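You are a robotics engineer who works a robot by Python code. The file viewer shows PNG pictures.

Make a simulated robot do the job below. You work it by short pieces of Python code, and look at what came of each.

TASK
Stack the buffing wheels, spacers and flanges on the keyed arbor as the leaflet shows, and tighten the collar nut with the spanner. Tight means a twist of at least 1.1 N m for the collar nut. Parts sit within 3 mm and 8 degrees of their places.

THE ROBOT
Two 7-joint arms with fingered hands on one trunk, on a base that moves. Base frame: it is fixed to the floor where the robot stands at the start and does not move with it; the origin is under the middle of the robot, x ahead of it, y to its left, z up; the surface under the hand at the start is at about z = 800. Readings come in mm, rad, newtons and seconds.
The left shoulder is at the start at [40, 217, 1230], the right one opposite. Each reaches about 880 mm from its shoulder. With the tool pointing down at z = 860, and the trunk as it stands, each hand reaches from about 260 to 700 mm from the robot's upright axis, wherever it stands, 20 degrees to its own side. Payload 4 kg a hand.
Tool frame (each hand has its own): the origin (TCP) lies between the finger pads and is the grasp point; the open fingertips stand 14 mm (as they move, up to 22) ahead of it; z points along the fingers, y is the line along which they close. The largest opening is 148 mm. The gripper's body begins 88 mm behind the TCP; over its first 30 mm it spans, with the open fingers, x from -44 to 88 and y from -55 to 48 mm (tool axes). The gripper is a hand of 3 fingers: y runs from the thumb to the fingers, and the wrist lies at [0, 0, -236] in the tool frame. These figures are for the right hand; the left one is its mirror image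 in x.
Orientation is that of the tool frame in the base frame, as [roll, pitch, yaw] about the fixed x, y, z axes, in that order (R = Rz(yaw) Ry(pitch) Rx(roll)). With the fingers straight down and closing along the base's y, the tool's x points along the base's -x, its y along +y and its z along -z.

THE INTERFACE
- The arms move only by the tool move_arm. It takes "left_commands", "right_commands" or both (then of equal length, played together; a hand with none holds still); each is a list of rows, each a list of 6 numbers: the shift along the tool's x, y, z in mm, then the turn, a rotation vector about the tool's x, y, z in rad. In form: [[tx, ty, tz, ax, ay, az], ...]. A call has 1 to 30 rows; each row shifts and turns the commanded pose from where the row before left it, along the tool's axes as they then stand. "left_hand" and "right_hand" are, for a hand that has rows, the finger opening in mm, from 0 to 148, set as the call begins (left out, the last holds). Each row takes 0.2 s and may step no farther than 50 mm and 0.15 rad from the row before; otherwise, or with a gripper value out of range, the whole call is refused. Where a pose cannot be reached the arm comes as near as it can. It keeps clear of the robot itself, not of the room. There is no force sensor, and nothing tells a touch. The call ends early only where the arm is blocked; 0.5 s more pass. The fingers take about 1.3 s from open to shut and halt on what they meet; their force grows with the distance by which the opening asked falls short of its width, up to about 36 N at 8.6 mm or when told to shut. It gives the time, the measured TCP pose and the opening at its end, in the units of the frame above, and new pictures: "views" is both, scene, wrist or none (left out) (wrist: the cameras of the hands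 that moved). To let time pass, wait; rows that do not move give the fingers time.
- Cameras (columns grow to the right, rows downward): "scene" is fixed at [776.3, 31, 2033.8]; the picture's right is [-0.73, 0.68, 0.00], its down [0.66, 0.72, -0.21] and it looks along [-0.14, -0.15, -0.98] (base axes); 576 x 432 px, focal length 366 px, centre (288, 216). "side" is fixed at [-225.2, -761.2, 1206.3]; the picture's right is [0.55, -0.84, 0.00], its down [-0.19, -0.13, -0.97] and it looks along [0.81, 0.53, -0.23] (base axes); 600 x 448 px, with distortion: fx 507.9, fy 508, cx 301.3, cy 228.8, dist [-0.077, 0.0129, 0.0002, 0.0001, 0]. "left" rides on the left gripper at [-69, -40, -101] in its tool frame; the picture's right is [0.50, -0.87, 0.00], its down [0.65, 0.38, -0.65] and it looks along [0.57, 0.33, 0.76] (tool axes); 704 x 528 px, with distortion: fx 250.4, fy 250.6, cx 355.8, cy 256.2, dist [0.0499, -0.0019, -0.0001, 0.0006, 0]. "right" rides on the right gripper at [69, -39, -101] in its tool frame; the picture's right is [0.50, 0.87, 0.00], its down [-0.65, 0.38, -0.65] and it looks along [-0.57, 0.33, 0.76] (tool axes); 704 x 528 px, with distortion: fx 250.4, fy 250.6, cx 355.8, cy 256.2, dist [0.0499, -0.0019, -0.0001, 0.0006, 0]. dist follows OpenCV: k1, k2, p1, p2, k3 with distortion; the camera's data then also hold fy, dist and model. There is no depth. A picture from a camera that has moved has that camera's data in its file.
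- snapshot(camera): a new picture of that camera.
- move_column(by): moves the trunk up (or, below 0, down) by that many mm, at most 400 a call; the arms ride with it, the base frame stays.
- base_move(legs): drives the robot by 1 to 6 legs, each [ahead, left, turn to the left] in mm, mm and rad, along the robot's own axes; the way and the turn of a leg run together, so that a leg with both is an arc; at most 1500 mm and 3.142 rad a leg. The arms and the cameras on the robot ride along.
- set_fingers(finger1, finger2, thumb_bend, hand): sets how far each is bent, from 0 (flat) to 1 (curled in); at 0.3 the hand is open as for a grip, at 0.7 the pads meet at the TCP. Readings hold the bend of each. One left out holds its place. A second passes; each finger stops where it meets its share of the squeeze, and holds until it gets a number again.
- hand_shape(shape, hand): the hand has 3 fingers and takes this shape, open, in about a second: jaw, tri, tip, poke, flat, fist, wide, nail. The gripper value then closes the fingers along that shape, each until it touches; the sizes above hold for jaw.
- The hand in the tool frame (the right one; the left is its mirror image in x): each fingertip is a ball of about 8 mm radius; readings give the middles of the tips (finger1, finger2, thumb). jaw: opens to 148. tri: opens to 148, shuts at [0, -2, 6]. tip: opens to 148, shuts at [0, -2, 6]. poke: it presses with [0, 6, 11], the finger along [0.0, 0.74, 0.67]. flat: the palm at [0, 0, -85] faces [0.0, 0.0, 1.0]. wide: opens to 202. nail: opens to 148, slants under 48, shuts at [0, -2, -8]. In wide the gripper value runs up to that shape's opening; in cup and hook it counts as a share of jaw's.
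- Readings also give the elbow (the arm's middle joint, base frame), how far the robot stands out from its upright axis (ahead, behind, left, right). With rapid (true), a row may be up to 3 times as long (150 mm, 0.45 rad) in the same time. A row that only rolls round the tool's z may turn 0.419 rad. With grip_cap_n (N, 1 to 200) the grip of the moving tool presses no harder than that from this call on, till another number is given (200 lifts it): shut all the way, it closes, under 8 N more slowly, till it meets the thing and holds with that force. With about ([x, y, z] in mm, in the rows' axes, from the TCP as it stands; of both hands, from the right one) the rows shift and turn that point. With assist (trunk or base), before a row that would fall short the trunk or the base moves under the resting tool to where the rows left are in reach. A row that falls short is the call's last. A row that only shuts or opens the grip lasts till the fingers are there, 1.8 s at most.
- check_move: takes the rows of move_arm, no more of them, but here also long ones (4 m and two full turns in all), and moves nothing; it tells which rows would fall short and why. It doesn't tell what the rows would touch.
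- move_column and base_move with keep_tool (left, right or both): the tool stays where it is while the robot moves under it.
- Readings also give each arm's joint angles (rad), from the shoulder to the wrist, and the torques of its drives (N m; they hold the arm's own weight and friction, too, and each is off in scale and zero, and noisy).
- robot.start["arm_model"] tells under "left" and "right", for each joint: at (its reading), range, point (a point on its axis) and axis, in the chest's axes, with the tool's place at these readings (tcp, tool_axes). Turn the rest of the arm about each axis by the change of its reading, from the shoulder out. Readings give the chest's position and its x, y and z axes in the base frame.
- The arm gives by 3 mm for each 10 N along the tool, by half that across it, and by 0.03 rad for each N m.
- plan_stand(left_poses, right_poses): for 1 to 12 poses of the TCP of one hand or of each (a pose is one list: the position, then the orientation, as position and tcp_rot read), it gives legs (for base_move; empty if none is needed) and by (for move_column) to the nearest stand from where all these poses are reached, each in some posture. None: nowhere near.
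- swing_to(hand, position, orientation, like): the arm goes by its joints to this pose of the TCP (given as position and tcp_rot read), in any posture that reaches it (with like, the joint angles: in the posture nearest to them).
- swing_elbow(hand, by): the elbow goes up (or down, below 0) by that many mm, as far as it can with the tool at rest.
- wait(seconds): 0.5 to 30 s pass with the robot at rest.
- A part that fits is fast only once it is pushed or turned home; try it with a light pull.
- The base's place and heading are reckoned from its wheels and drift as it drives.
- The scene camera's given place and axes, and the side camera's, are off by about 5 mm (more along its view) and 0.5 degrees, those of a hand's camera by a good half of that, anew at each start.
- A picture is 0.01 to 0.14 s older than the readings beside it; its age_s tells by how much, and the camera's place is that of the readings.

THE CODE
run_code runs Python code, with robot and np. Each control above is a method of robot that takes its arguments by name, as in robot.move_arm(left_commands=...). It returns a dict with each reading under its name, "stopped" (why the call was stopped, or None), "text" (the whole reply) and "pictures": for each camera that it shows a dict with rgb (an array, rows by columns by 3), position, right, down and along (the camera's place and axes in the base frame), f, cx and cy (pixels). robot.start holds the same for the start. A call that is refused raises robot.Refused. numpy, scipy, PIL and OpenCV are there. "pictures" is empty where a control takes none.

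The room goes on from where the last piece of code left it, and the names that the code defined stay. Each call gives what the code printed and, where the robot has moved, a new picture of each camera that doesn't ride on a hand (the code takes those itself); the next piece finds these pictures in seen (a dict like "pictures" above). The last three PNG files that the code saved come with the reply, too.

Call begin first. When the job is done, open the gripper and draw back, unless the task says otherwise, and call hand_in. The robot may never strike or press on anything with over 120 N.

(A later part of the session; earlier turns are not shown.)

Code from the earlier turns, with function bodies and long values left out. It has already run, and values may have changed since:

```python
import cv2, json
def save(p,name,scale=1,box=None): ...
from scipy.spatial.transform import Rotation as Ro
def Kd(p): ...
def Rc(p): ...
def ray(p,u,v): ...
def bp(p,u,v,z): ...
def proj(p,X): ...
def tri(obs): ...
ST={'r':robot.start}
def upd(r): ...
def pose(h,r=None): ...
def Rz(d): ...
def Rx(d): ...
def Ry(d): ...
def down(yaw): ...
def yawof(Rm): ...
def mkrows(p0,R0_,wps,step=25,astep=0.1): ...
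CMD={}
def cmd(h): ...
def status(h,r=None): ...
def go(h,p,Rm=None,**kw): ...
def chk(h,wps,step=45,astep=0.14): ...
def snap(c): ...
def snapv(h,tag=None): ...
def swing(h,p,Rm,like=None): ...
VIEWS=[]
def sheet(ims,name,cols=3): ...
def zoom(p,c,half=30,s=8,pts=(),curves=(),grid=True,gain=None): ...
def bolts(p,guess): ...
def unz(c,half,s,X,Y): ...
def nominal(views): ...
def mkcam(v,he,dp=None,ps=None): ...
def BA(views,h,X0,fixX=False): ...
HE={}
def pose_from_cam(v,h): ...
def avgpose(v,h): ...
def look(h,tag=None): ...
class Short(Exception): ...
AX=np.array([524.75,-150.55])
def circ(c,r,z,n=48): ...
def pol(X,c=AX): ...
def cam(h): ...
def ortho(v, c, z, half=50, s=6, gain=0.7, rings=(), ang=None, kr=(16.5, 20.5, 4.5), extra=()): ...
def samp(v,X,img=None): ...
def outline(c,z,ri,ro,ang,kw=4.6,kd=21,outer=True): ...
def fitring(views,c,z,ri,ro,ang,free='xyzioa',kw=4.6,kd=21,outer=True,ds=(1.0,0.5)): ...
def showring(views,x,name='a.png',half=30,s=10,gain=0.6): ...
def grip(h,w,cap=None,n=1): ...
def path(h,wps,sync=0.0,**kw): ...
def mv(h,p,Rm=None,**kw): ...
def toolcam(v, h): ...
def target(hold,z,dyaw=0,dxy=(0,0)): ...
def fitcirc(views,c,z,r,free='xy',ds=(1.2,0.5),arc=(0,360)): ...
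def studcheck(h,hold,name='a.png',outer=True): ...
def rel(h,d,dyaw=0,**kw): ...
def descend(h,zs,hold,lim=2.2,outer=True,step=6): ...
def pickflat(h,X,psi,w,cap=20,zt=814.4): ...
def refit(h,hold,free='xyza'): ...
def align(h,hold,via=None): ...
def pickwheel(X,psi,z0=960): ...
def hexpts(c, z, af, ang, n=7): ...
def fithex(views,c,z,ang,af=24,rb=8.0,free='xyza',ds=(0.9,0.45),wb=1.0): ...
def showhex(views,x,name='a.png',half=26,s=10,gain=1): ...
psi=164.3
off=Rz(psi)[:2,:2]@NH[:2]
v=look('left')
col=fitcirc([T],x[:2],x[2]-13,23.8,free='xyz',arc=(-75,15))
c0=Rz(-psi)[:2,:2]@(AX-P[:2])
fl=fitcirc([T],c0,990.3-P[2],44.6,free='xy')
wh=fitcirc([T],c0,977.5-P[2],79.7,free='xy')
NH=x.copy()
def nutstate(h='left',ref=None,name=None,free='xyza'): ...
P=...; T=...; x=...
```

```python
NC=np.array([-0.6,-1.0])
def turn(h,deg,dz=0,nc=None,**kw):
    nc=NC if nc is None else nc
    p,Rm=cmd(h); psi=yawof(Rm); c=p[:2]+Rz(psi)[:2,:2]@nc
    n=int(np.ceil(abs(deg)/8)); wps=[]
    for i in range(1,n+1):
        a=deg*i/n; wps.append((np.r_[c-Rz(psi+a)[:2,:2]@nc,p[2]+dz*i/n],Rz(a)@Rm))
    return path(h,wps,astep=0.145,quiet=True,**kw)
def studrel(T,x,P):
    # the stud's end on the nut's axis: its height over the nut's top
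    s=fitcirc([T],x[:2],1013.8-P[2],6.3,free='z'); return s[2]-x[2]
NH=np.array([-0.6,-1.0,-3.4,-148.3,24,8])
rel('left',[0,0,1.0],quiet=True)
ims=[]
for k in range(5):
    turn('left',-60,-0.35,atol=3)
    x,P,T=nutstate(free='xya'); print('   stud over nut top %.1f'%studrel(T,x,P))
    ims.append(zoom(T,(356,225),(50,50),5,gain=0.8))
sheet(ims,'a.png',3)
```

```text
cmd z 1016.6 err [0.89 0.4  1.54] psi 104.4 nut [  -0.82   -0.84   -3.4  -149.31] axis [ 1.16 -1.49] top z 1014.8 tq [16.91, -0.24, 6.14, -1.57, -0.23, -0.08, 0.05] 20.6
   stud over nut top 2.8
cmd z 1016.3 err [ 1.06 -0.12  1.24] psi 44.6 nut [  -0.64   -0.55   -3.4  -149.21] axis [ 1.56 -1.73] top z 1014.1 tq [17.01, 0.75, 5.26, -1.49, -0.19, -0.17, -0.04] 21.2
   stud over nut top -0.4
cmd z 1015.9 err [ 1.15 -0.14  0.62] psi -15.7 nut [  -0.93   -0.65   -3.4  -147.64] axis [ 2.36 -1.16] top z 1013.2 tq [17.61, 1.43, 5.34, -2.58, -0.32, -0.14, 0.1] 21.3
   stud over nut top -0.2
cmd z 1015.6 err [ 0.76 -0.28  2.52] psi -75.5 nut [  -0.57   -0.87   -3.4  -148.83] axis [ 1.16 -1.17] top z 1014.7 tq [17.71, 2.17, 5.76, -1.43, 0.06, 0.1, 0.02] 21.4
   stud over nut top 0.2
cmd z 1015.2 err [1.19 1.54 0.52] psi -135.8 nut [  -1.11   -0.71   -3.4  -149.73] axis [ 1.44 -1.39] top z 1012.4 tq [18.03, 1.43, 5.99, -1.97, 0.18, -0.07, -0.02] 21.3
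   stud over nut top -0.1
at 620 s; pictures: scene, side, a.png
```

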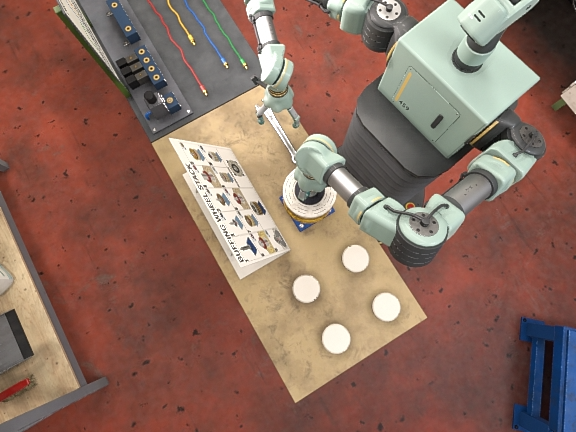

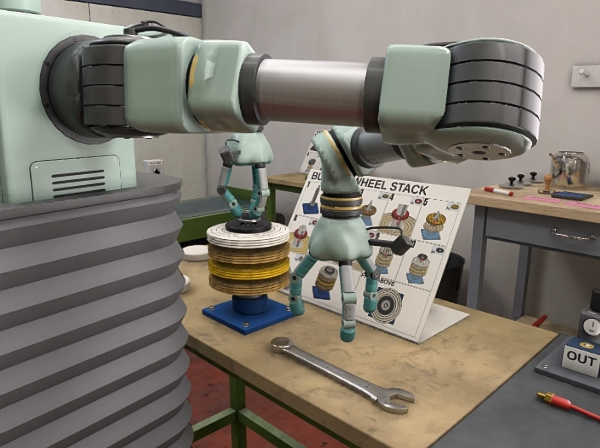

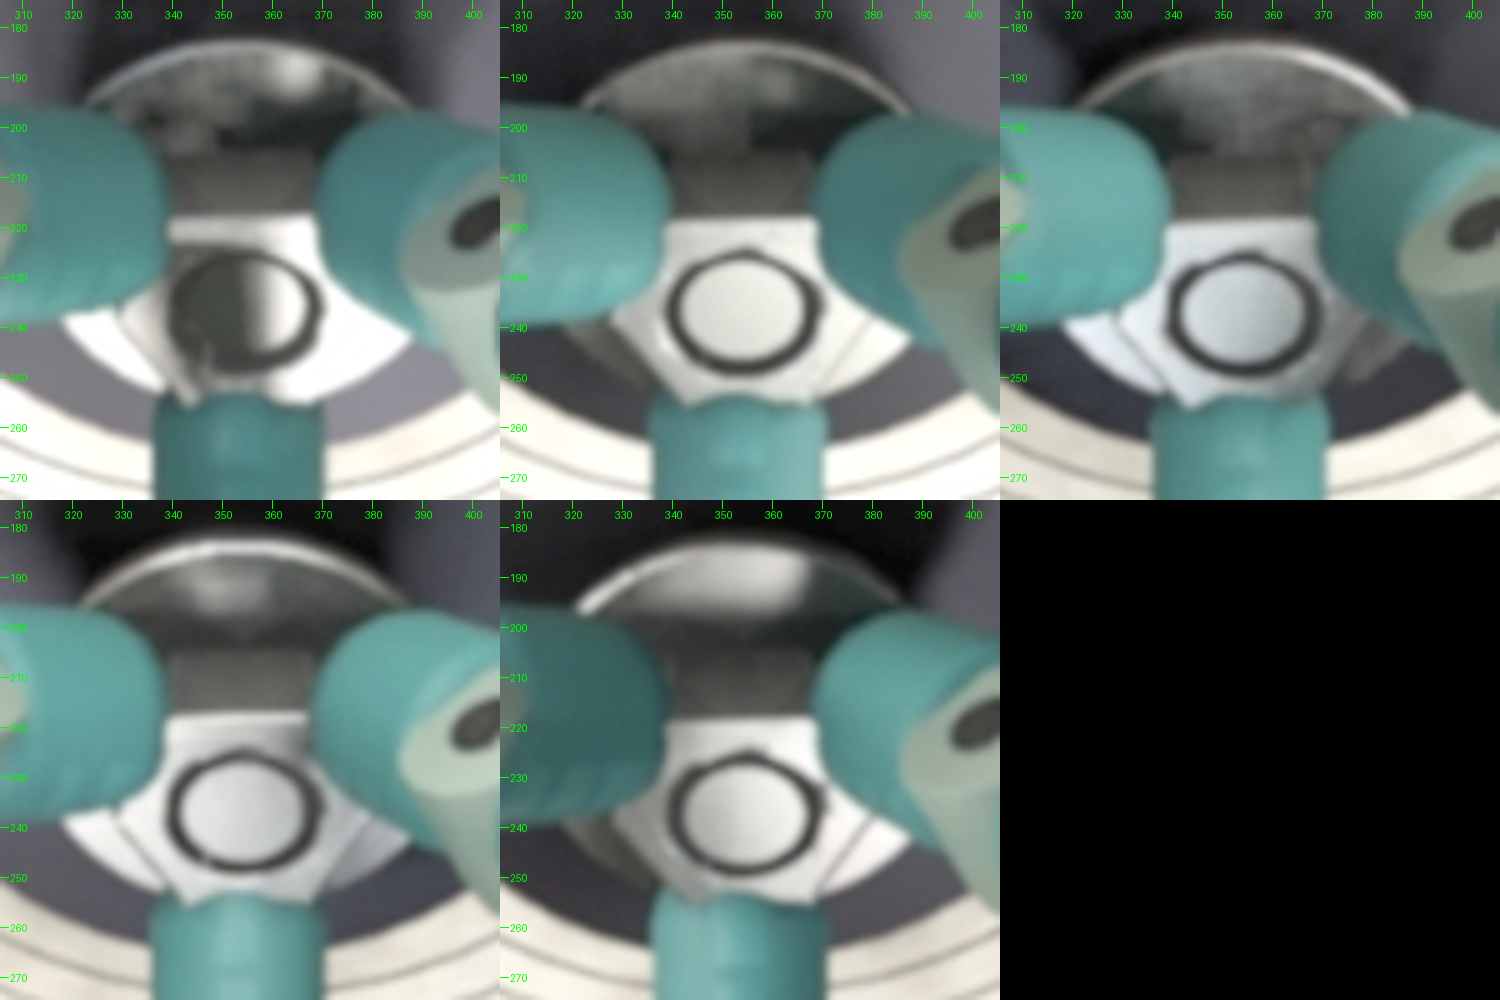

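```python
ims=[]
for dz in (2,2,1.5,-5.5):
    rel('left',[0,0,dz],quiet=True,tol=8)
    x,P,T=nutstate(free='xya'); print('   stud over nut top %.1f'%studrel(T,x,P))
    ims.append(zoom(T,(356,225),(40,50),5,gain=0.8))
sheet(ims,'a.png',4)
```

```text
cmd z 1017.2 err [ 0.58  0.55 -1.04] psi -135.6 nut [  -0.63   -1.08   -3.4  -149.73] axis [ 1.72 -1.33] top z 1012.8 tq [19.51, 1.76, 7.24, -3.42, -0.25, -0.19, 0.08] 21.1
   stud over nut top 0.0
cmd z 1019.2 err [ 0.6  -0.12 -2.28] psi -135.7 nut [  -0.44   -1.35   -3.4  -148.12] axis [ 1.48 -1.36] top z 1013.6 tq [21.67, 2.91, 8.73, -3.72, -0.26, -0.17, 0.08] 21.2
   stud over nut top -0.0
cmd z 1020.7 err [ 0.82  0.55 -2.99] psi -135.7 nut [   0.03   -1.43   -3.4  -150.45] axis [ 1.42 -1.29] top z 1014.4 tq [23.63, 3.92, 9.98, -3.45, -0.24, 0.05, 0.12] 21.1
   stud over nut top -0.1
cmd z 1015.2 err [ 1.3  -0.27  1.51] psi -135.7 nut [  -0.7    -0.83   -3.4  -150.51] axis [ 1.31 -1.22] top z 1013.4 tq [18.37, 1.37, 6.05, -3.48, -0.17, 0.09, 0.12] 20.8
   stud over nut top -0.0
at 623 s; pictures: scene, side, a.png
```

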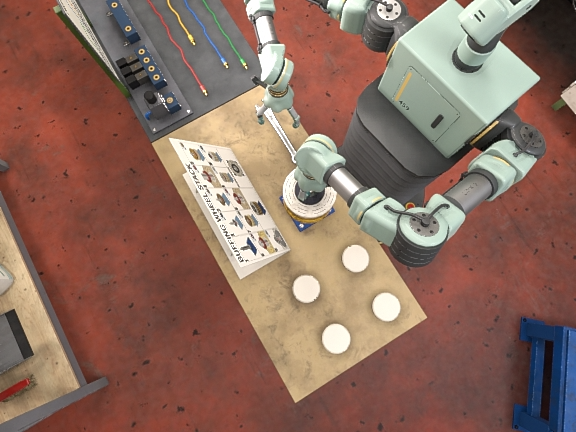

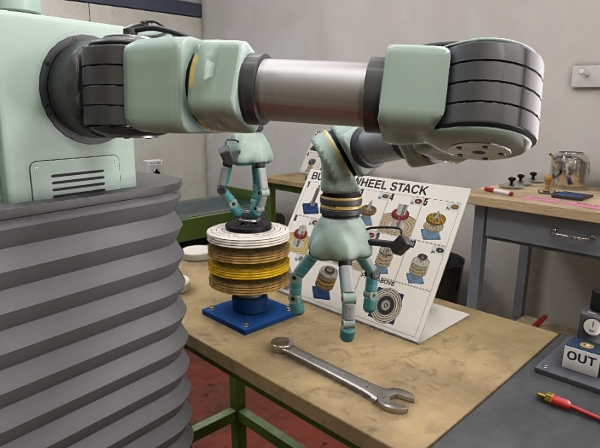

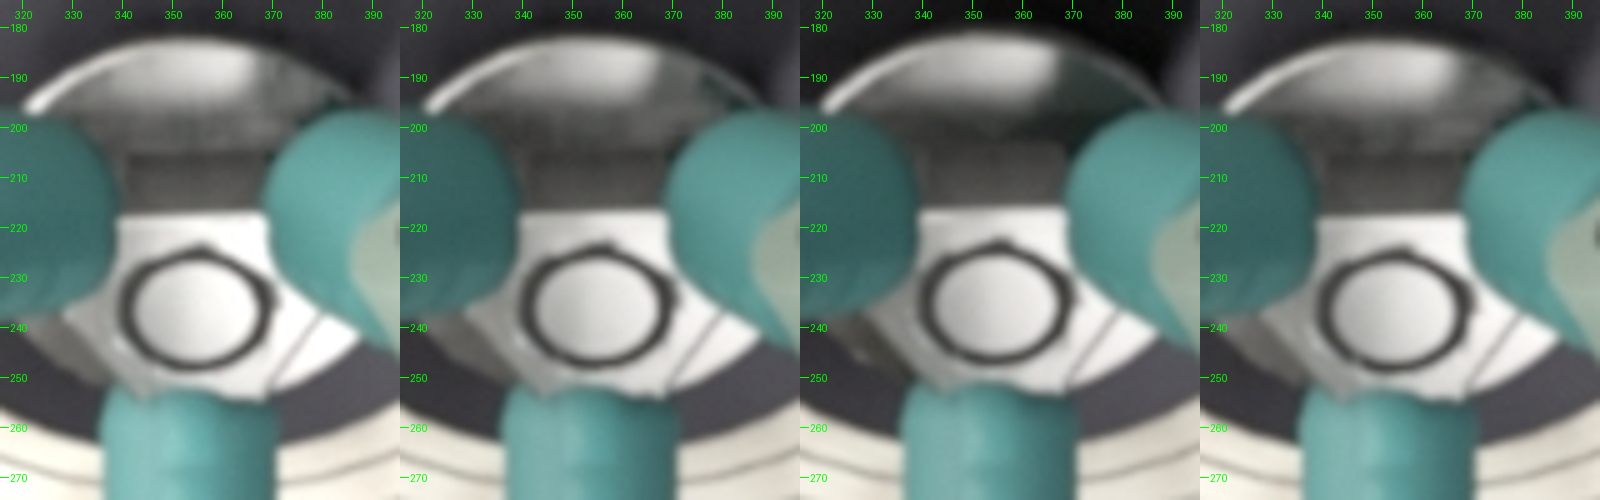

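```python
TURNED=300
def rewind(deg=300):
    grip('left',44)
    turn('left',deg,0,atol=3)
    x,P,T=nutstate(free='xyza'); s=fitcirc([T],x[:2],1013.8-P[2],6.3,free='xy'); print('   open: stud',s[:3],'nut',x[:3])
    return x,P,T,s
def stroke(n=5,dz=-0.3,step=60):
    global TURNED
    grip('left',0,cap=12); ims=[]
    x0,P,T=nutstate(free='xya')
    for k in range(n):
        turn('left',-step,dz,atol=4); TURNED+=step
        x,P,T=nutstate(free='xya'); lag=np.degrees(Ro.from_matrix(pose('left')[1]@CMD['left'][1].T).as_rotvec())[2]
        print('   turned',TURNED,'stud over nut top %.1f'%studrel(T,x,P),'lag %.1f'%lag)
        ims.append(zoom(T,(356,225),(40,50),4,gain=0.8))
        if abs(x[3]-x0[3])>6 or lag>1.2: print('resists'); sheet(ims,'a.png',5); return False
    sheet(ims,'a.png',5); return True
rel('left',[0,0,0.8],quiet=True)
x,P,T,s=rewind(); zoom(T,(356,225),(70,60),6,gain=0.8).save('b.png')
if abs((x[3]+150+30)%60-30)<6: stroke()
```

```text
grip 44 -> 44.0 [[-25.3, 14.7, 5.4], [25.0, 15.3, 6.2], [-0.1, -28.9, 6.3]] [0.59, 0.58, 0.58] None
cmd z 1016.0 err [1.77 1.41 0.63] psi 164.1 nut [   0.38   -0.98   -1.33 -147.74] axis [ 0.98 -0.8 ] top z 1015.4 tq [17.96, -1.19, 6.49, -0.31, -0.23, 0.11, 0.08] 44.1
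   open: stud [-0.67 -0.6  -2.88] nut [ 0.38 -0.98 -1.33]
grip 0 -> 20.3 [[-14.0, 7.6, 5.4], [15.5, 8.9, 6.7], [0.2, -17.8, 6.2]] [0.65, 0.65, 0.64] None
cmd z 1016.0 err [2.18 0.98 0.96] psi 164.0 nut [  -0.29   -0.79   -3.4  -147.43] axis [ 1.21 -1.22] top z 1013.6 tq [17.98, 0.61, 5.99, 0.05, -0.04, 0.24, 0.05] 20.3
cmd z 1015.7 err [2.3  0.81 1.69] psi 104.2 nut [  -0.27   -0.98   -3.4  -146.74] axis [ 1.3 -1.6] top z 1014.0 tq [20.23, 0.85, 7.14, -0.84, 0.01, 0.22, 0.06] 20.4
   turned 360 stud over nut top 1.3 lag -0.2
cmd z 1015.4 err [2.02 0.19 0.77] psi 44.1 nut [  -0.16   -0.74   -3.4  -148.78] axis [ 2.37 -1.16] top z 1012.8 tq [19.79, 0.52, 7.07, -1.28, 0.09, 0.29, 0.07] 20.7
   turned 420 stud over nut top 0.2 lag -0.1
cmd z 1015.1 err [ 0.9  -0.86  1.61] psi -15.9 nut [   0.03   -0.41   -3.4  -143.38] axis [ 2.04 -1.22] top z 1013.4 tq [20.03, 2.36, 6.54, -1.58, -0.51, 0.22, 0.05] 19.5
   turned 480 stud over nut top 0.3 lag -0.2
cmd z 1014.9 err [-0.07  0.19  2.28] psi -75.9 nut [  -0.41   -0.53   -3.4  -145.75] axis [ 1.12 -0.88] top z 1013.7 tq [20.41, 1.53, 7.65, -3.95, -0.48, -0.28, -0.04] 20.0
   turned 540 stud over nut top 0.6 lag -0.2
cmd z 1014.6 err [0.57 0.53 2.29] psi -135.8 nut [   0.21   -0.9    -3.4  -146.88] axis [ 1.47 -0.72] top z 1013.4 tq [20.92, 2.29, 7.98, -4.4, -0.48, -0.31, 0.06] 19.2
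   turned 600 stud over nut top 0.7 lag -0.1
at 647 s; pictures: scene, side, b.png, a.png
```

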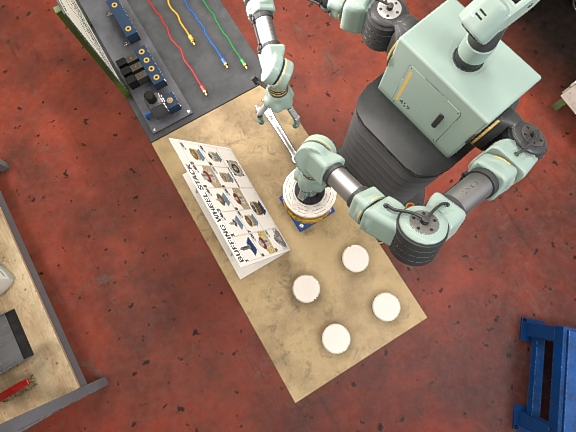

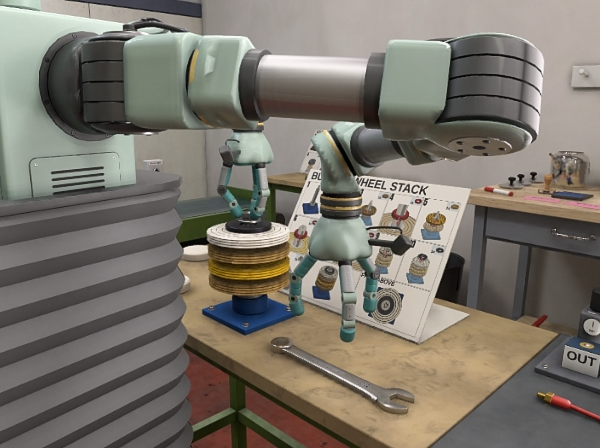

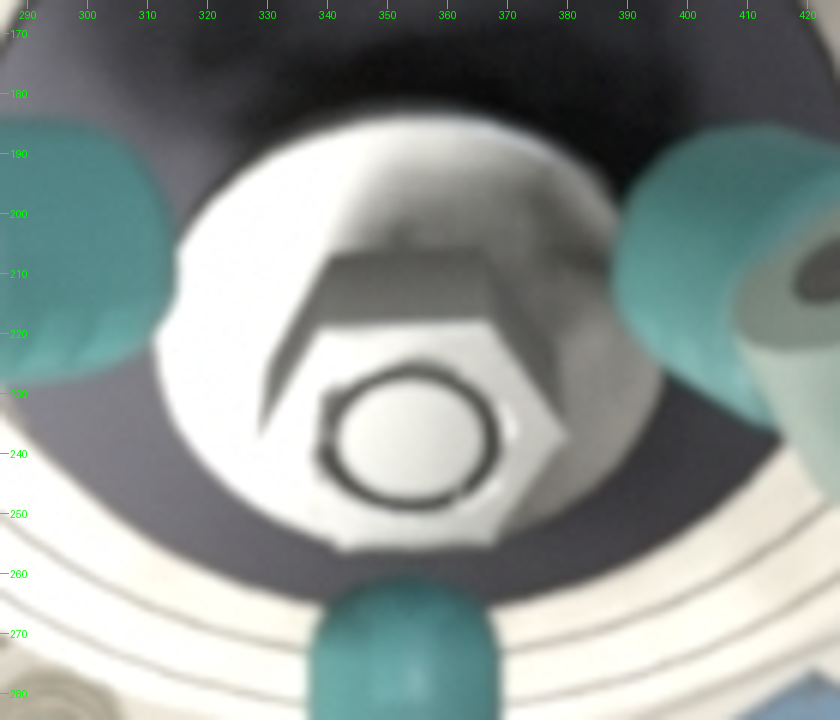

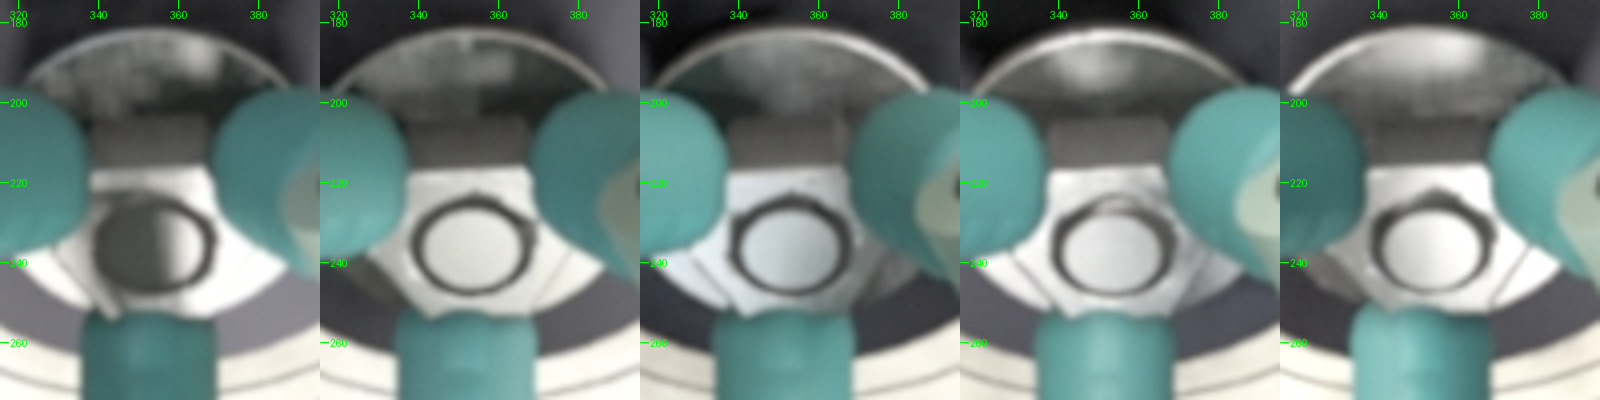

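```python
def rewind(deg=300,name='b.png'):
    grip('left',46); vs=[]
    for a in (0,deg/2,deg/2):
        if a: turn('left',a,0,atol=3)
        v=snapv('left'); VIEWS.pop(); v['pose']=avgpose(v,'left'); c=mkcam(v,HE['left'])
        # pin each view to the stud's end
        s=fitcirc([c],AX,1013.8,6.3,free='xy'); c['position']=c['position']+np.r_[AX-s[:2],0]; vs.append(c)
    psi=yawof(cmd('left')[1])
    x=fithex(vs,AX,NUTZ[-1]-1,psi+NH[3],free='za',wb=0); col=fitcirc(vs,AX,x[2]-13,23.8,free='z')
    fl=fitcirc(vs,AX,990.3,44.6,free='z')
    print('nut top %.2f collar %.2f flange %.2f hex in hand %.1f'%(x[2],col[2],fl[2],x[3]-psi)); NUTZ.append(x[2])
    sheet([zoom(v,proj(v,[*AX,1005])[0],(55,50),4,gain=0.8,curves=[proj(v,hexpts(AX,x[2],24,x[3])[0])]) for v in vs],name,3)
    return x,psi
NUTZ=[1014.]
x,psi=rewind()
if abs((x[3]-psi+150+30)%60-30)<8: stroke(dz=-0.22)
```

```text
grip 46 -> 44.4 [[-25.7, 16.0, 6.0], [26.8, 16.1, 5.7], [-0.5, -31.6, 6.6]] [0.58, 0.57, 0.58] None
nut top 1012.27 collar 999.45 flange 988.89 hex in hand -147.6
grip 0 -> 18.4 [[-13.7, 7.9, 6.5], [15.3, 9.1, 6.3], [0.1, -18.3, 6.4]] [0.65, 0.64, 0.64] None
cmd z 1014.6 err [1.86 1.58 2.43] psi 163.8 nut [  -0.51   -0.55   -3.4  -146.5 ] axis [-0.88 -0.54] top z 1013.6 tq [18.84, -0.39, 7.56, -0.94, -0.25, 0.01, 0.11] 18.4
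cmd z 1014.3 err [1.71 0.59 1.92] psi 104.0 nut [  -0.67   -0.72   -3.4  -146.88] axis [ 0.9  -1.19] top z 1012.9 tq [19.99, -0.77, 7.63, -1.47, -0.27, -0.34, 0.01] 18.4
   turned 660 stud over nut top 1.3 lag -0.3
cmd z 1014.1 err [ 2.58 -0.18  1.65] psi 44.0 nut [   0.15   -1.42   -3.4  -148.22] axis [ 1.47 -1.8 ] top z 1012.4 tq [19.96, 0.97, 6.54, -1.21, 0.15, 0.11, -0.01] 17.8
   turned 720 stud over nut top 1.8 lag -0.3
cmd z 1013.9 err [ 2.14 -0.57  1.76] psi -16.1 nut [   0.19   -0.99   -3.4  -144.44] axis [ 1.63 -1.3 ] top z 1012.2 tq [21.4, 2.77, 7.11, -2.55, -0.4, 0.36, 0.04] 18.7
   turned 780 stud over nut top 3.2 lag -0.4
cmd z 1013.7 err [1.05 0.48 2.65] psi -76.0 nut [   0.41   -1.39   -3.4  -138.56] axis [ 1.34 -0.89] top z 1012.9 tq [20.83, 3.44, 7.9, -2.86, -0.32, 0.37, 0.11] 18.0
   turned 840 stud over nut top 2.5 lag -0.3
resists
at 668 s; pictures: scene, side, b.png, a.png
```

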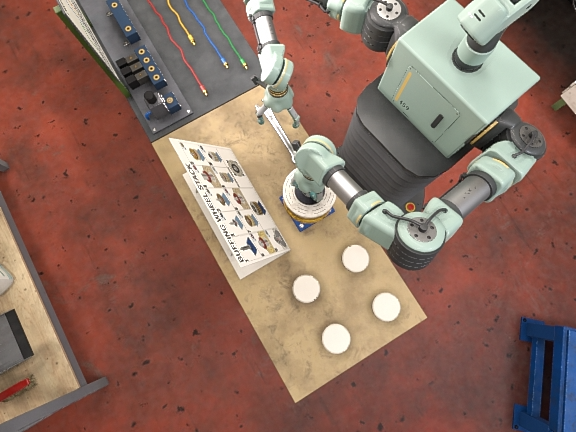

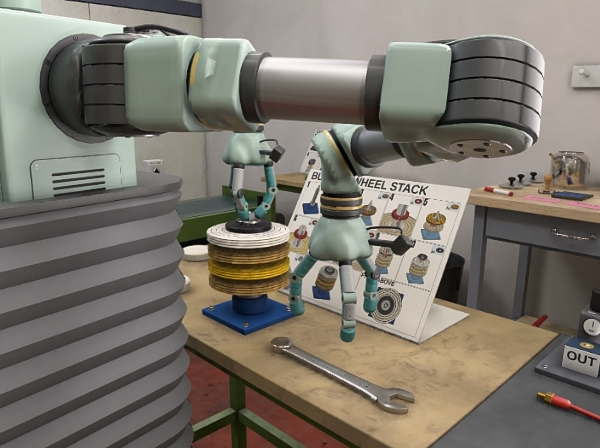

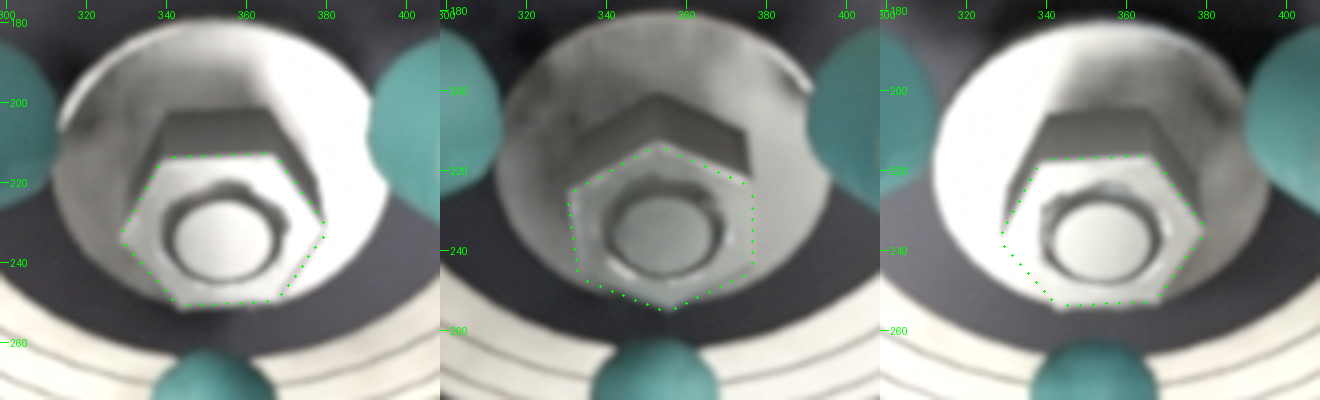

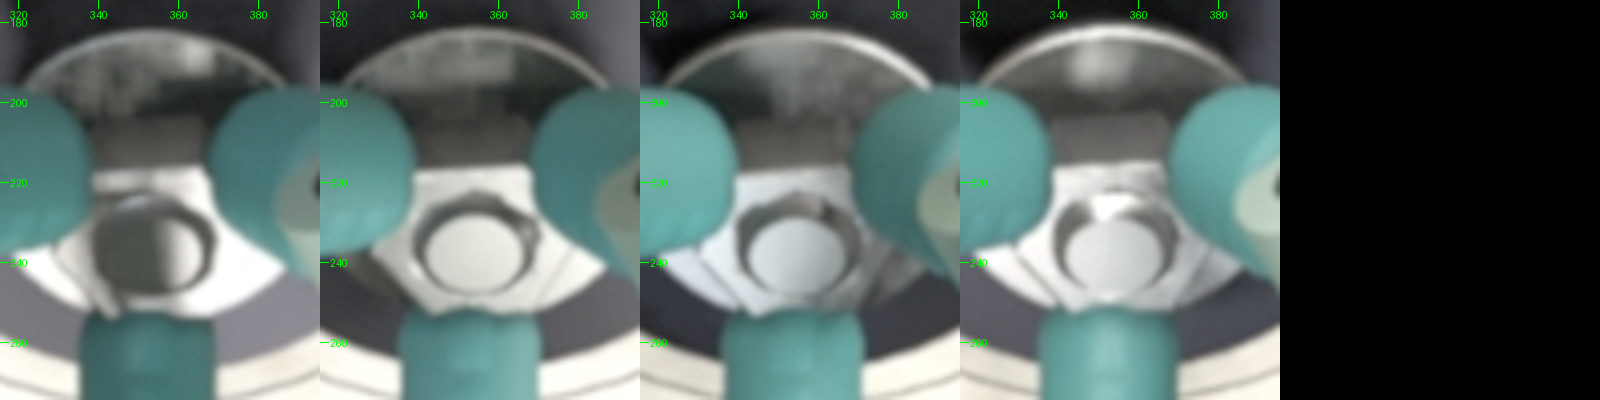

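```python
def stroke(n=5,dz=-0.25,step=60):
    global TURNED
    grip('left',0,cap=12); ims=[]; ok=True
    for k in range(n):
        turn('left',-step,dz,atol=4); TURNED+=step
        v=snapv('left'); VIEWS.pop(); v['pose']=avgpose(v,'left'); T=toolcam(v,'left'); r=ST['r']
        # slope of the near flat's top edge, between the two fingers
        g=cv2.GaussianBlur(v['rgb'].astype(np.float32).mean(2),(0,0),0.8); us=np.arange(343,364); vs=[]
        for u in us:
            dcol=np.diff(g[210:224,u]); i=int(np.argmax(dcol[1:-1]))+1; vs.append(210+i+.5+(dcol[i+1]-dcol[i-1])/(2*(2*dcol[i]-dcol[i+1]-dcol[i-1])+1e-6))
        co=np.polyfit(us,vs,1); res=np.std(np.polyval(co,us)-vs); sl=np.degrees(np.arctan(co[0]))
        lag=np.degrees(Ro.from_matrix(pose('left')[1]@CMD['left'][1].T).as_rotvec())[2]
        print('   turned',TURNED,'err',v['pose'][0]-CMD['left'][0],'edge %.1f deg at %.1f res %.2f'%(sl,np.mean(vs),res),'lag %.1f'%lag,'tq7',r['left_joint torques'][6],'w',r['left_grip_width'])
        ims.append(zoom(T,(356,225),(40,50),4,gain=0.8))
        if (sl<-9 and res<0.5) or lag>0.7 or r['left_grip_width']>22.5: print('resists'); ok=False; break
    sheet(ims,'a.png',5); return ok
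x,psi=rewind(240)
ok=stroke()
if ok:
    x,psi=rewind(300); ok=stroke()
```

```text
grip 46 -> 47.9 [[-27.0, 14.7, 6.3], [27.1, 16.1, 6.1], [-0.3, -31.1, 5.0]] [0.58, 0.58, 0.57] None
nut top 1011.52 collar 998.24 flange 988.76 hex in hand -146.7
grip 0 -> 21.2 [[-15.6, 8.8, 6.0], [14.7, 9.4, 5.7], [0.1, -18.1, 4.6]] [0.65, 0.65, 0.64] None
   turned 900 err [1.95 1.13 3.33] edge -14.8 deg at 216.2 res 2.78 lag -0.4 tq7 -0.02 w 22.4
left t=682.7 p=[ 523.2 -149.2 1021.9] yaw=43.6 tilt=0.3 w=20.2 q=[1.738, 0.099, -1.682, 1.784, -1.962, 1.73, 0.375] stop=None
   err [-0.24  0.63  8.73] [-0.15  0.05 -0.66]
Traceback (most recent call last):
  File "code69", line 6, in stroke
    turn('left',-step,dz,atol=4); TURNED+=step
    ~~~~^^^^^^^^^^^^^^^^^^^^^^^^
  File "code65", line 10, in turn
    return path(h,wps,astep=0.145,quiet=True,**kw)
  File "code22", line 7, in path
    with contextlib.redirect_stdout(buf): r=_path(h,wps,**kw)
                                            ~~~~~^^^^^^^^^^^^
  File "code15", line 17, in path
    status(h); print('   err',e,ea); CMD.pop(h,None); ST['lastcmd']=(p,Rm); raise Short(str(r['stopped']))
                                                                            ^^^^^^^^^^^^^^^^^^^^^^^^^^^^^^
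Short: None
at 683 s; pictures: scene, side, b.png
```

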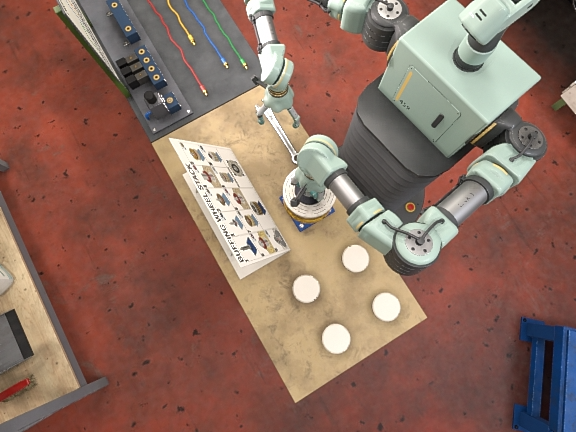

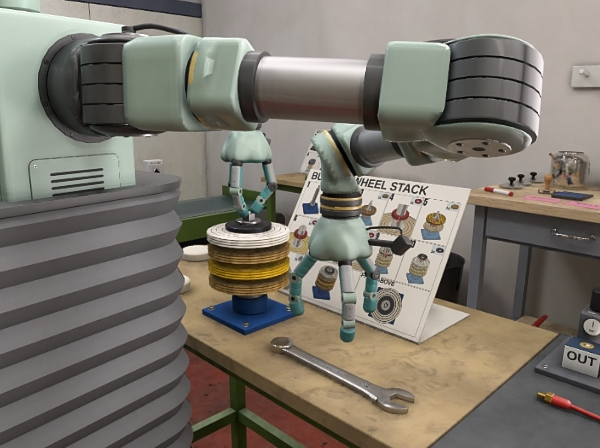

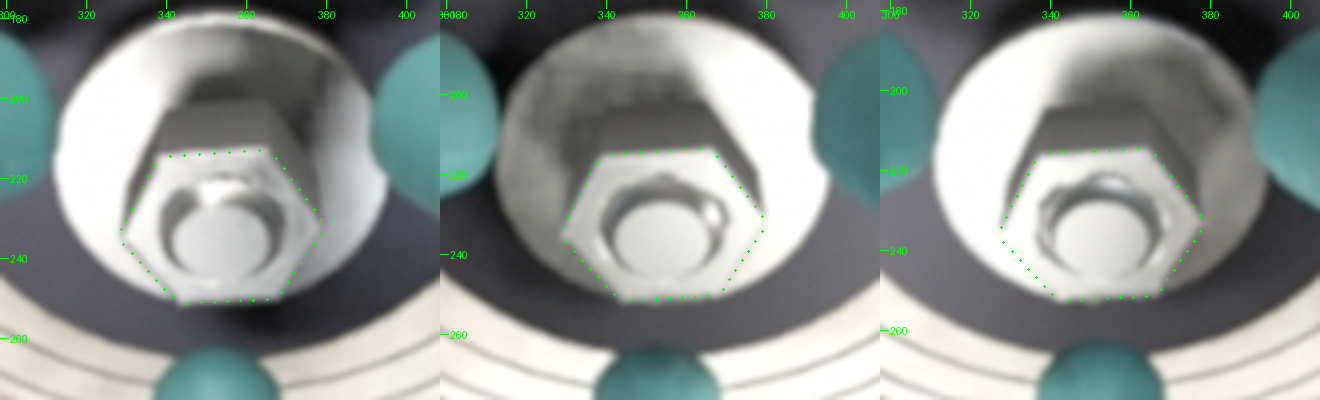

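```python
a=snap('left'); print(ST['r']['left_fingertips'],ST['r']['left_joint torques'],ST['r']['chest position'])
r=upd(robot.move_arm(left_commands=[[0,0,-3,0,0,0]],left_hand=50)); status('left')
r=upd(robot.wait(seconds=1)); status('left'); print(r['left_joint torques'],r['chest position'])
b=snap('left')
sheet([zoom(v,(356,215),(80,70),5,gain=0.8) for v in (a,b)],'a.png',2)
```

```text
[[-11.5, 6.0, 3.5], [11.7, 7.4, 3.0], [0.4, -12.8, 3.4]] [16.25, 0.55, 4.33, -1.8, -0.45, -0.25, 0.0] [120.8, -74.3, 1231.4]
left t=683.4 p=[ 525.5 -149.5 1020.9] yaw=43.7 tilt=0.2 w=49.3 q=[1.738, 0.099, -1.682, 1.784, -1.962, 1.731, 0.375] stop=None
left t=684.4 p=[ 523.9 -148.1 1021.5] yaw=43.7 tilt=0.2 w=52.1 q=[1.738, 0.099, -1.682, 1.784, -1.963, 1.731, 0.377] stop=None
[17.93, 1.0, 6.6, -1.64, -0.2, 0.02, 0.05] [122.5, -73.6, 1231.3]
at 684 s; pictures: scene, side, a.png
```

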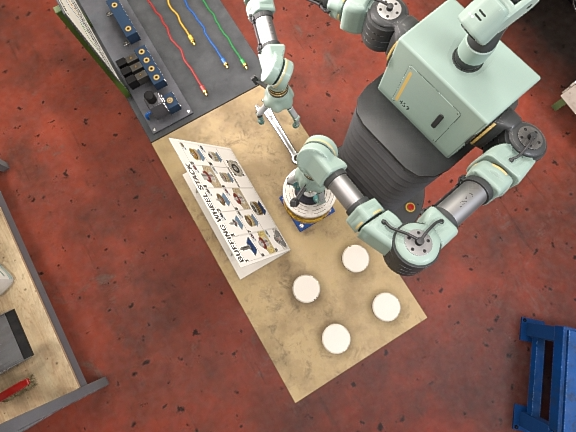

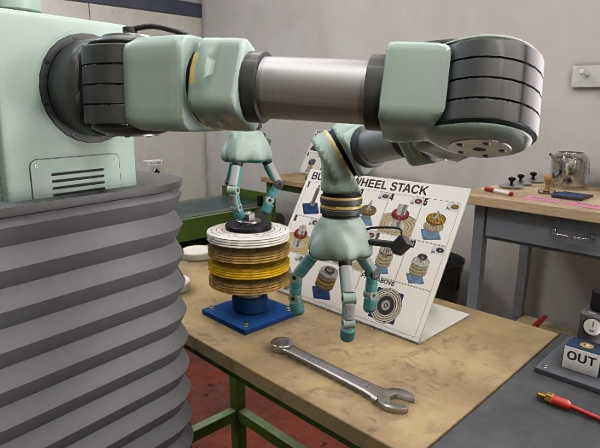

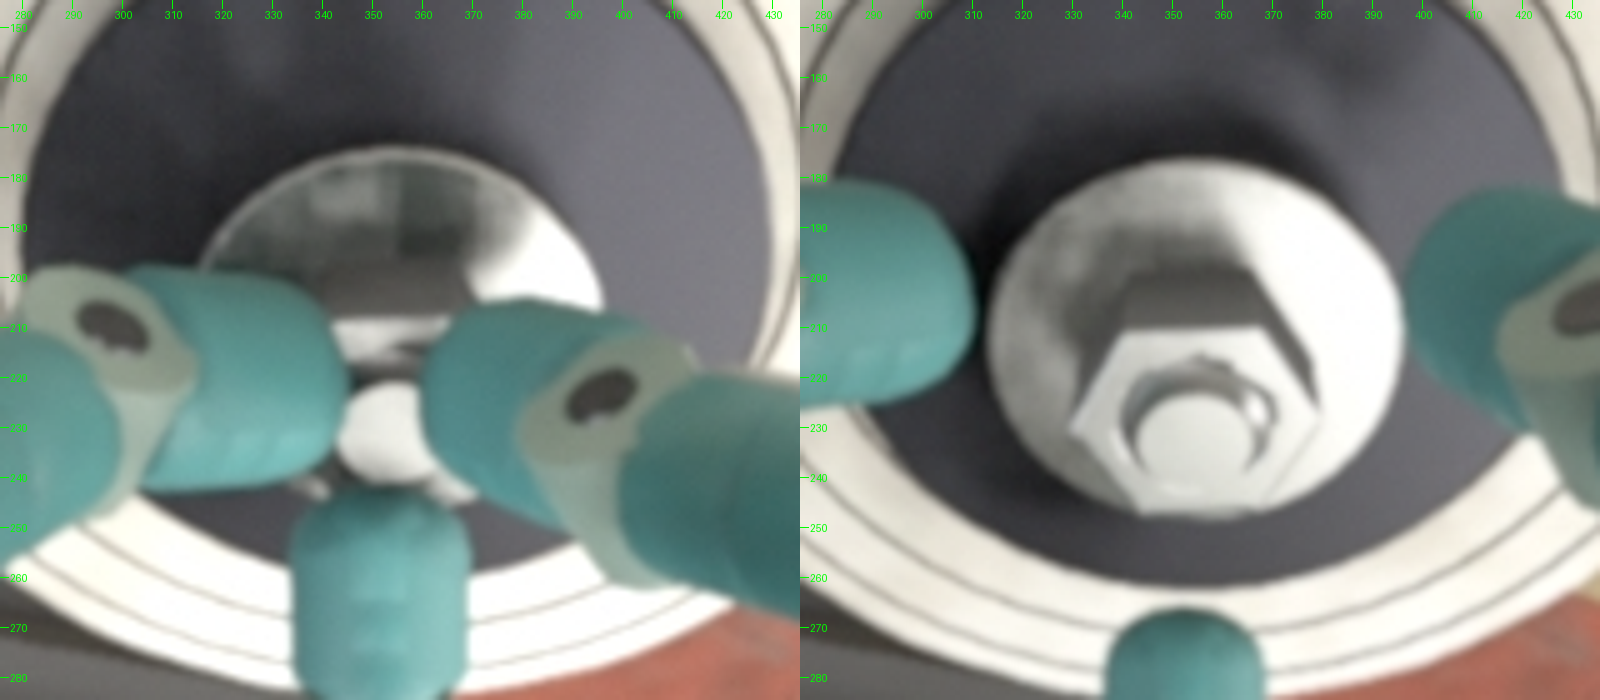

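```python
CMD.clear(); TURNED=960
def settle(ztop,psi):
    # open hand: put the fingertips' middle on the nut's axis, 2.2 mm over its top
    for i in range(2):
        v=look('left'); T=toolcam(v,'left'); P,Rm=v['pose']; y=yawof(Rm)
        s=fitcirc([T],Rz(-y)[:2,:2]@(AX-P[:2]),1013.8-P[2],6.3,free='xy')
        d=Rz(y)[:2,:2]@(s[:2]-NC); dy=(psi-y+180)%360-180
        CMD['left']=(P,down(y))
        print('   settle',P,d,'%.1f'%dy)
        go('left',[P[0]+d[0],P[1]+d[1],ztop+2.2],down(psi),quiet=True,step=5)
        if np.linalg.norm(d)<0.7 and abs(P[2]-ztop-2.2)<0.8: break
def stroke(n=5,dz=-0.25,step=60,cap=8):
    global TURNED
    grip('left',0,cap=cap); ims=[]; ok=True
    for k in range(n):
        try: turn('left',-step,dz,atol=4)
        except Short: ok=False; break
        TURNED+=step
        v=snapv('left'); VIEWS.pop(); v['pose']=avgpose(v,'left'); T=toolcam(v,'left'); r=ST['r']
        g=cv2.GaussianBlur(v['rgb'].astype(np.float32).mean(2),(0,0),0.8); us=np.arange(343,364); vs=[]
        for u in us:
            dcol=np.diff(g[210:226,u]); i=int(np.argmax(dcol[1:-1]))+1; vs.append(210+i+.5+(dcol[i+1]-dcol[i-1])/(2*(2*dcol[i]-dcol[i+1]-dcol[i-1])+1e-6))
        co=np.polyfit(us,vs,1); res=np.std(np.polyval(co,us)-vs); sl=np.degrees(np.arctan(co[0]))
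        lag=np.degrees(Ro.from_matrix(pose('left')[1]@CMD['left'][1].T).as_rotvec())[2]; e=v['pose'][0]-CMD['left'][0]
        print('   turned',TURNED,'err',e,'edge %.1f deg at %.1f res %.2f'%(sl,np.mean(vs),res),'lag %.1f'%lag,'tq7',r['left_joint torques'][6],'w',r['left_grip_width'])
        ims.append(zoom(T,(356,225),(40,50),4,gain=0.8))
        if (sl<-9 and res<0.5) or lag>0.7 or e[2]>3: print('resists'); ok=False; break
    if ims: sheet(ims,'a.png',5)
    return ok
x,psi=rewind(120)
def nextpsi(x): return 164-((164-(x[3]+150)+30)%60-30)
settle(x[2],nextpsi(x)); ok=stroke()
```

```text
grip 46 -> 43.6 [[-24.7, 14.1, 5.0], [23.7, 13.8, 5.4], [0.0, -29.3, 5.8]] [0.6, 0.6, 0.58] None
nut top 1010.74 collar 997.22 flange 988.96 hex in hand -147.7
   settle [ 524.38 -150.97 1020.19] [ 0.25 -0.48] 2.2
   settle [ 523.95 -150.66 1012.72] [-0.1   0.03] -0.0
grip 0 -> 18.5 [[-14.3, 7.7, 5.9], [14.5, 9.2, 5.9], [-0.3, -18.1, 6.9]] [0.65, 0.65, 0.65] None
   turned 1020 err [ 1.89 -0.95  0.71] edge -13.5 deg at 219.5 res 2.91 lag -0.0 tq7 0.05 w 18.3
   turned 1080 err [ 1.19 -1.48  0.53] edge -1.2 deg at 218.3 res 0.02 lag 0.3 tq7 0.11 w 19.4
   turned 1140 err [-0.03 -1.91  1.18] edge -2.6 deg at 217.6 res 0.05 lag 0.3 tq7 0.06 w 18.5
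   turned 1200 err [-0.64 -0.91  1.02] edge 3.2 deg at 219.4 res 3.92 lag 0.3 tq7 -0.06 w 18.8
   turned 1260 err [ 0.54 -0.05  0.2 ] edge -1.1 deg at 216.3 res 0.02 lag 0.2 tq7 0.07 w 17.9
at 705 s; pictures: scene, side, b.png, a.png
```

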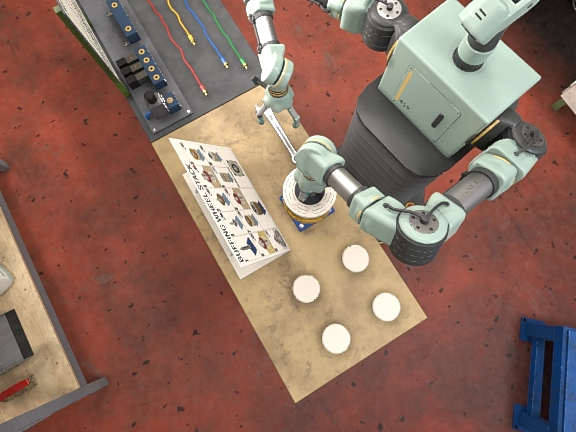

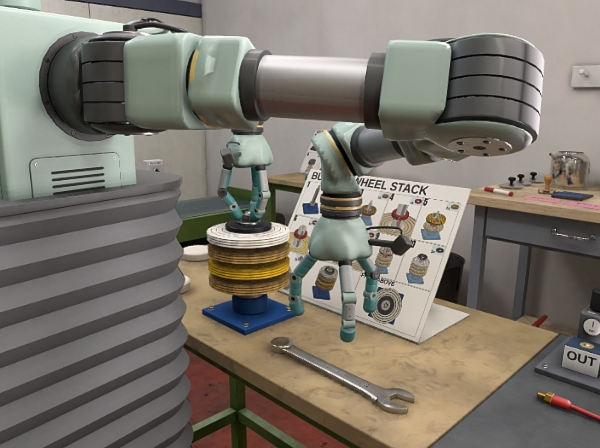

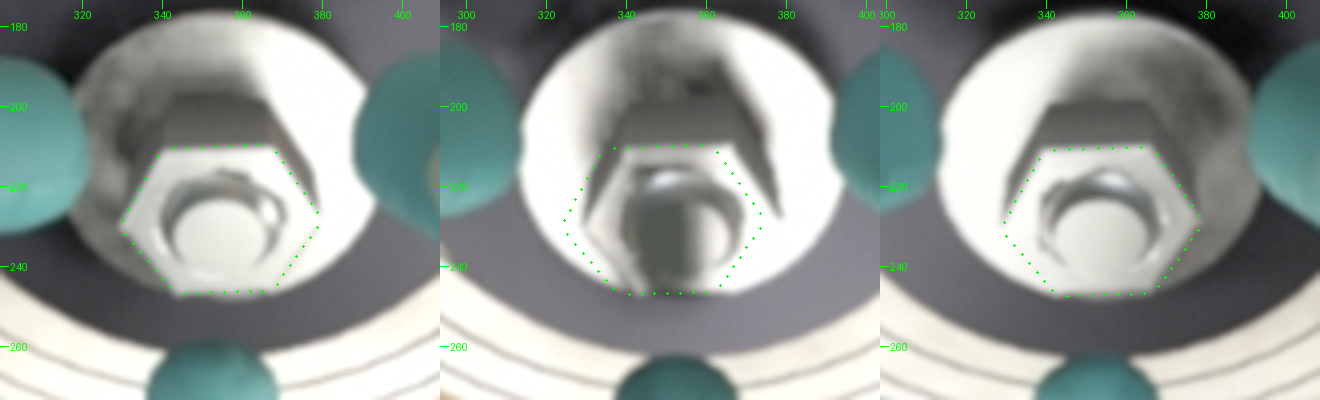

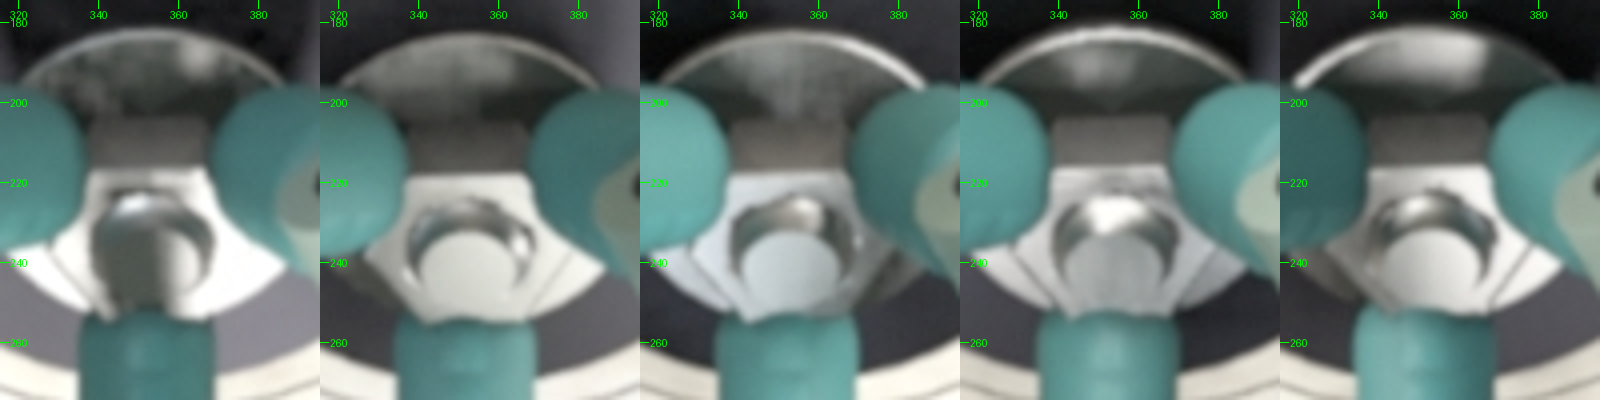

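```python
for i in range(2):
    x,psi=rewind(300); settle(x[2]-0.3,nextpsi(x)); ok=stroke(dz=-0.35)
    if not ok: break
```

```text
grip 46 -> 47.0 [[-26.6, 15.1, 6.0], [27.2, 16.7, 5.3], [0.3, -30.8, 5.6]] [0.58, 0.57, 0.57] None
nut top 1007.50 collar 994.18 flange 987.79 hex in hand -147.2
   settle [ 524.06 -151.66 1012.29] [ 0.07 -0.3 ] 3.0
   settle [ 525.06 -151.04 1010.77] [-1.53 -4.11] -0.2
grip 0 -> 34.1 [[-19.2, 11.7, 6.2], [21.1, 12.3, 6.1], [-0.6, -25.5, 6.3]] [0.62, 0.61, 0.6] None
   turned 1320 err [-0.9   1.18  0.65] edge 1.3 deg at 216.2 res 3.02 lag -0.3 tq7 -0.03 w 32.7
   turned 1380 err [-1.89  1.76  0.18] edge -7.8 deg at 213.3 res 0.08 lag 0.0 tq7 0.08 w 31.6
   turned 1440 err [-0.44  2.    0.83] edge -0.8 deg at 218.5 res 1.41 lag 0.2 tq7 -0.06 w 30.9
   turned 1500 err [-0.65  0.6   0.78] edge -27.6 deg at 225.7 res 13.08 lag 0.4 tq7 -0.13 w 30.4
   turned 1560 err [0.15 0.1  1.86] edge -18.8 deg at 221.5 res 0.31 lag 0.0 tq7 -0.05 w 30.6
resists
at 731 s; pictures: scene, side, b.png, a.png
```

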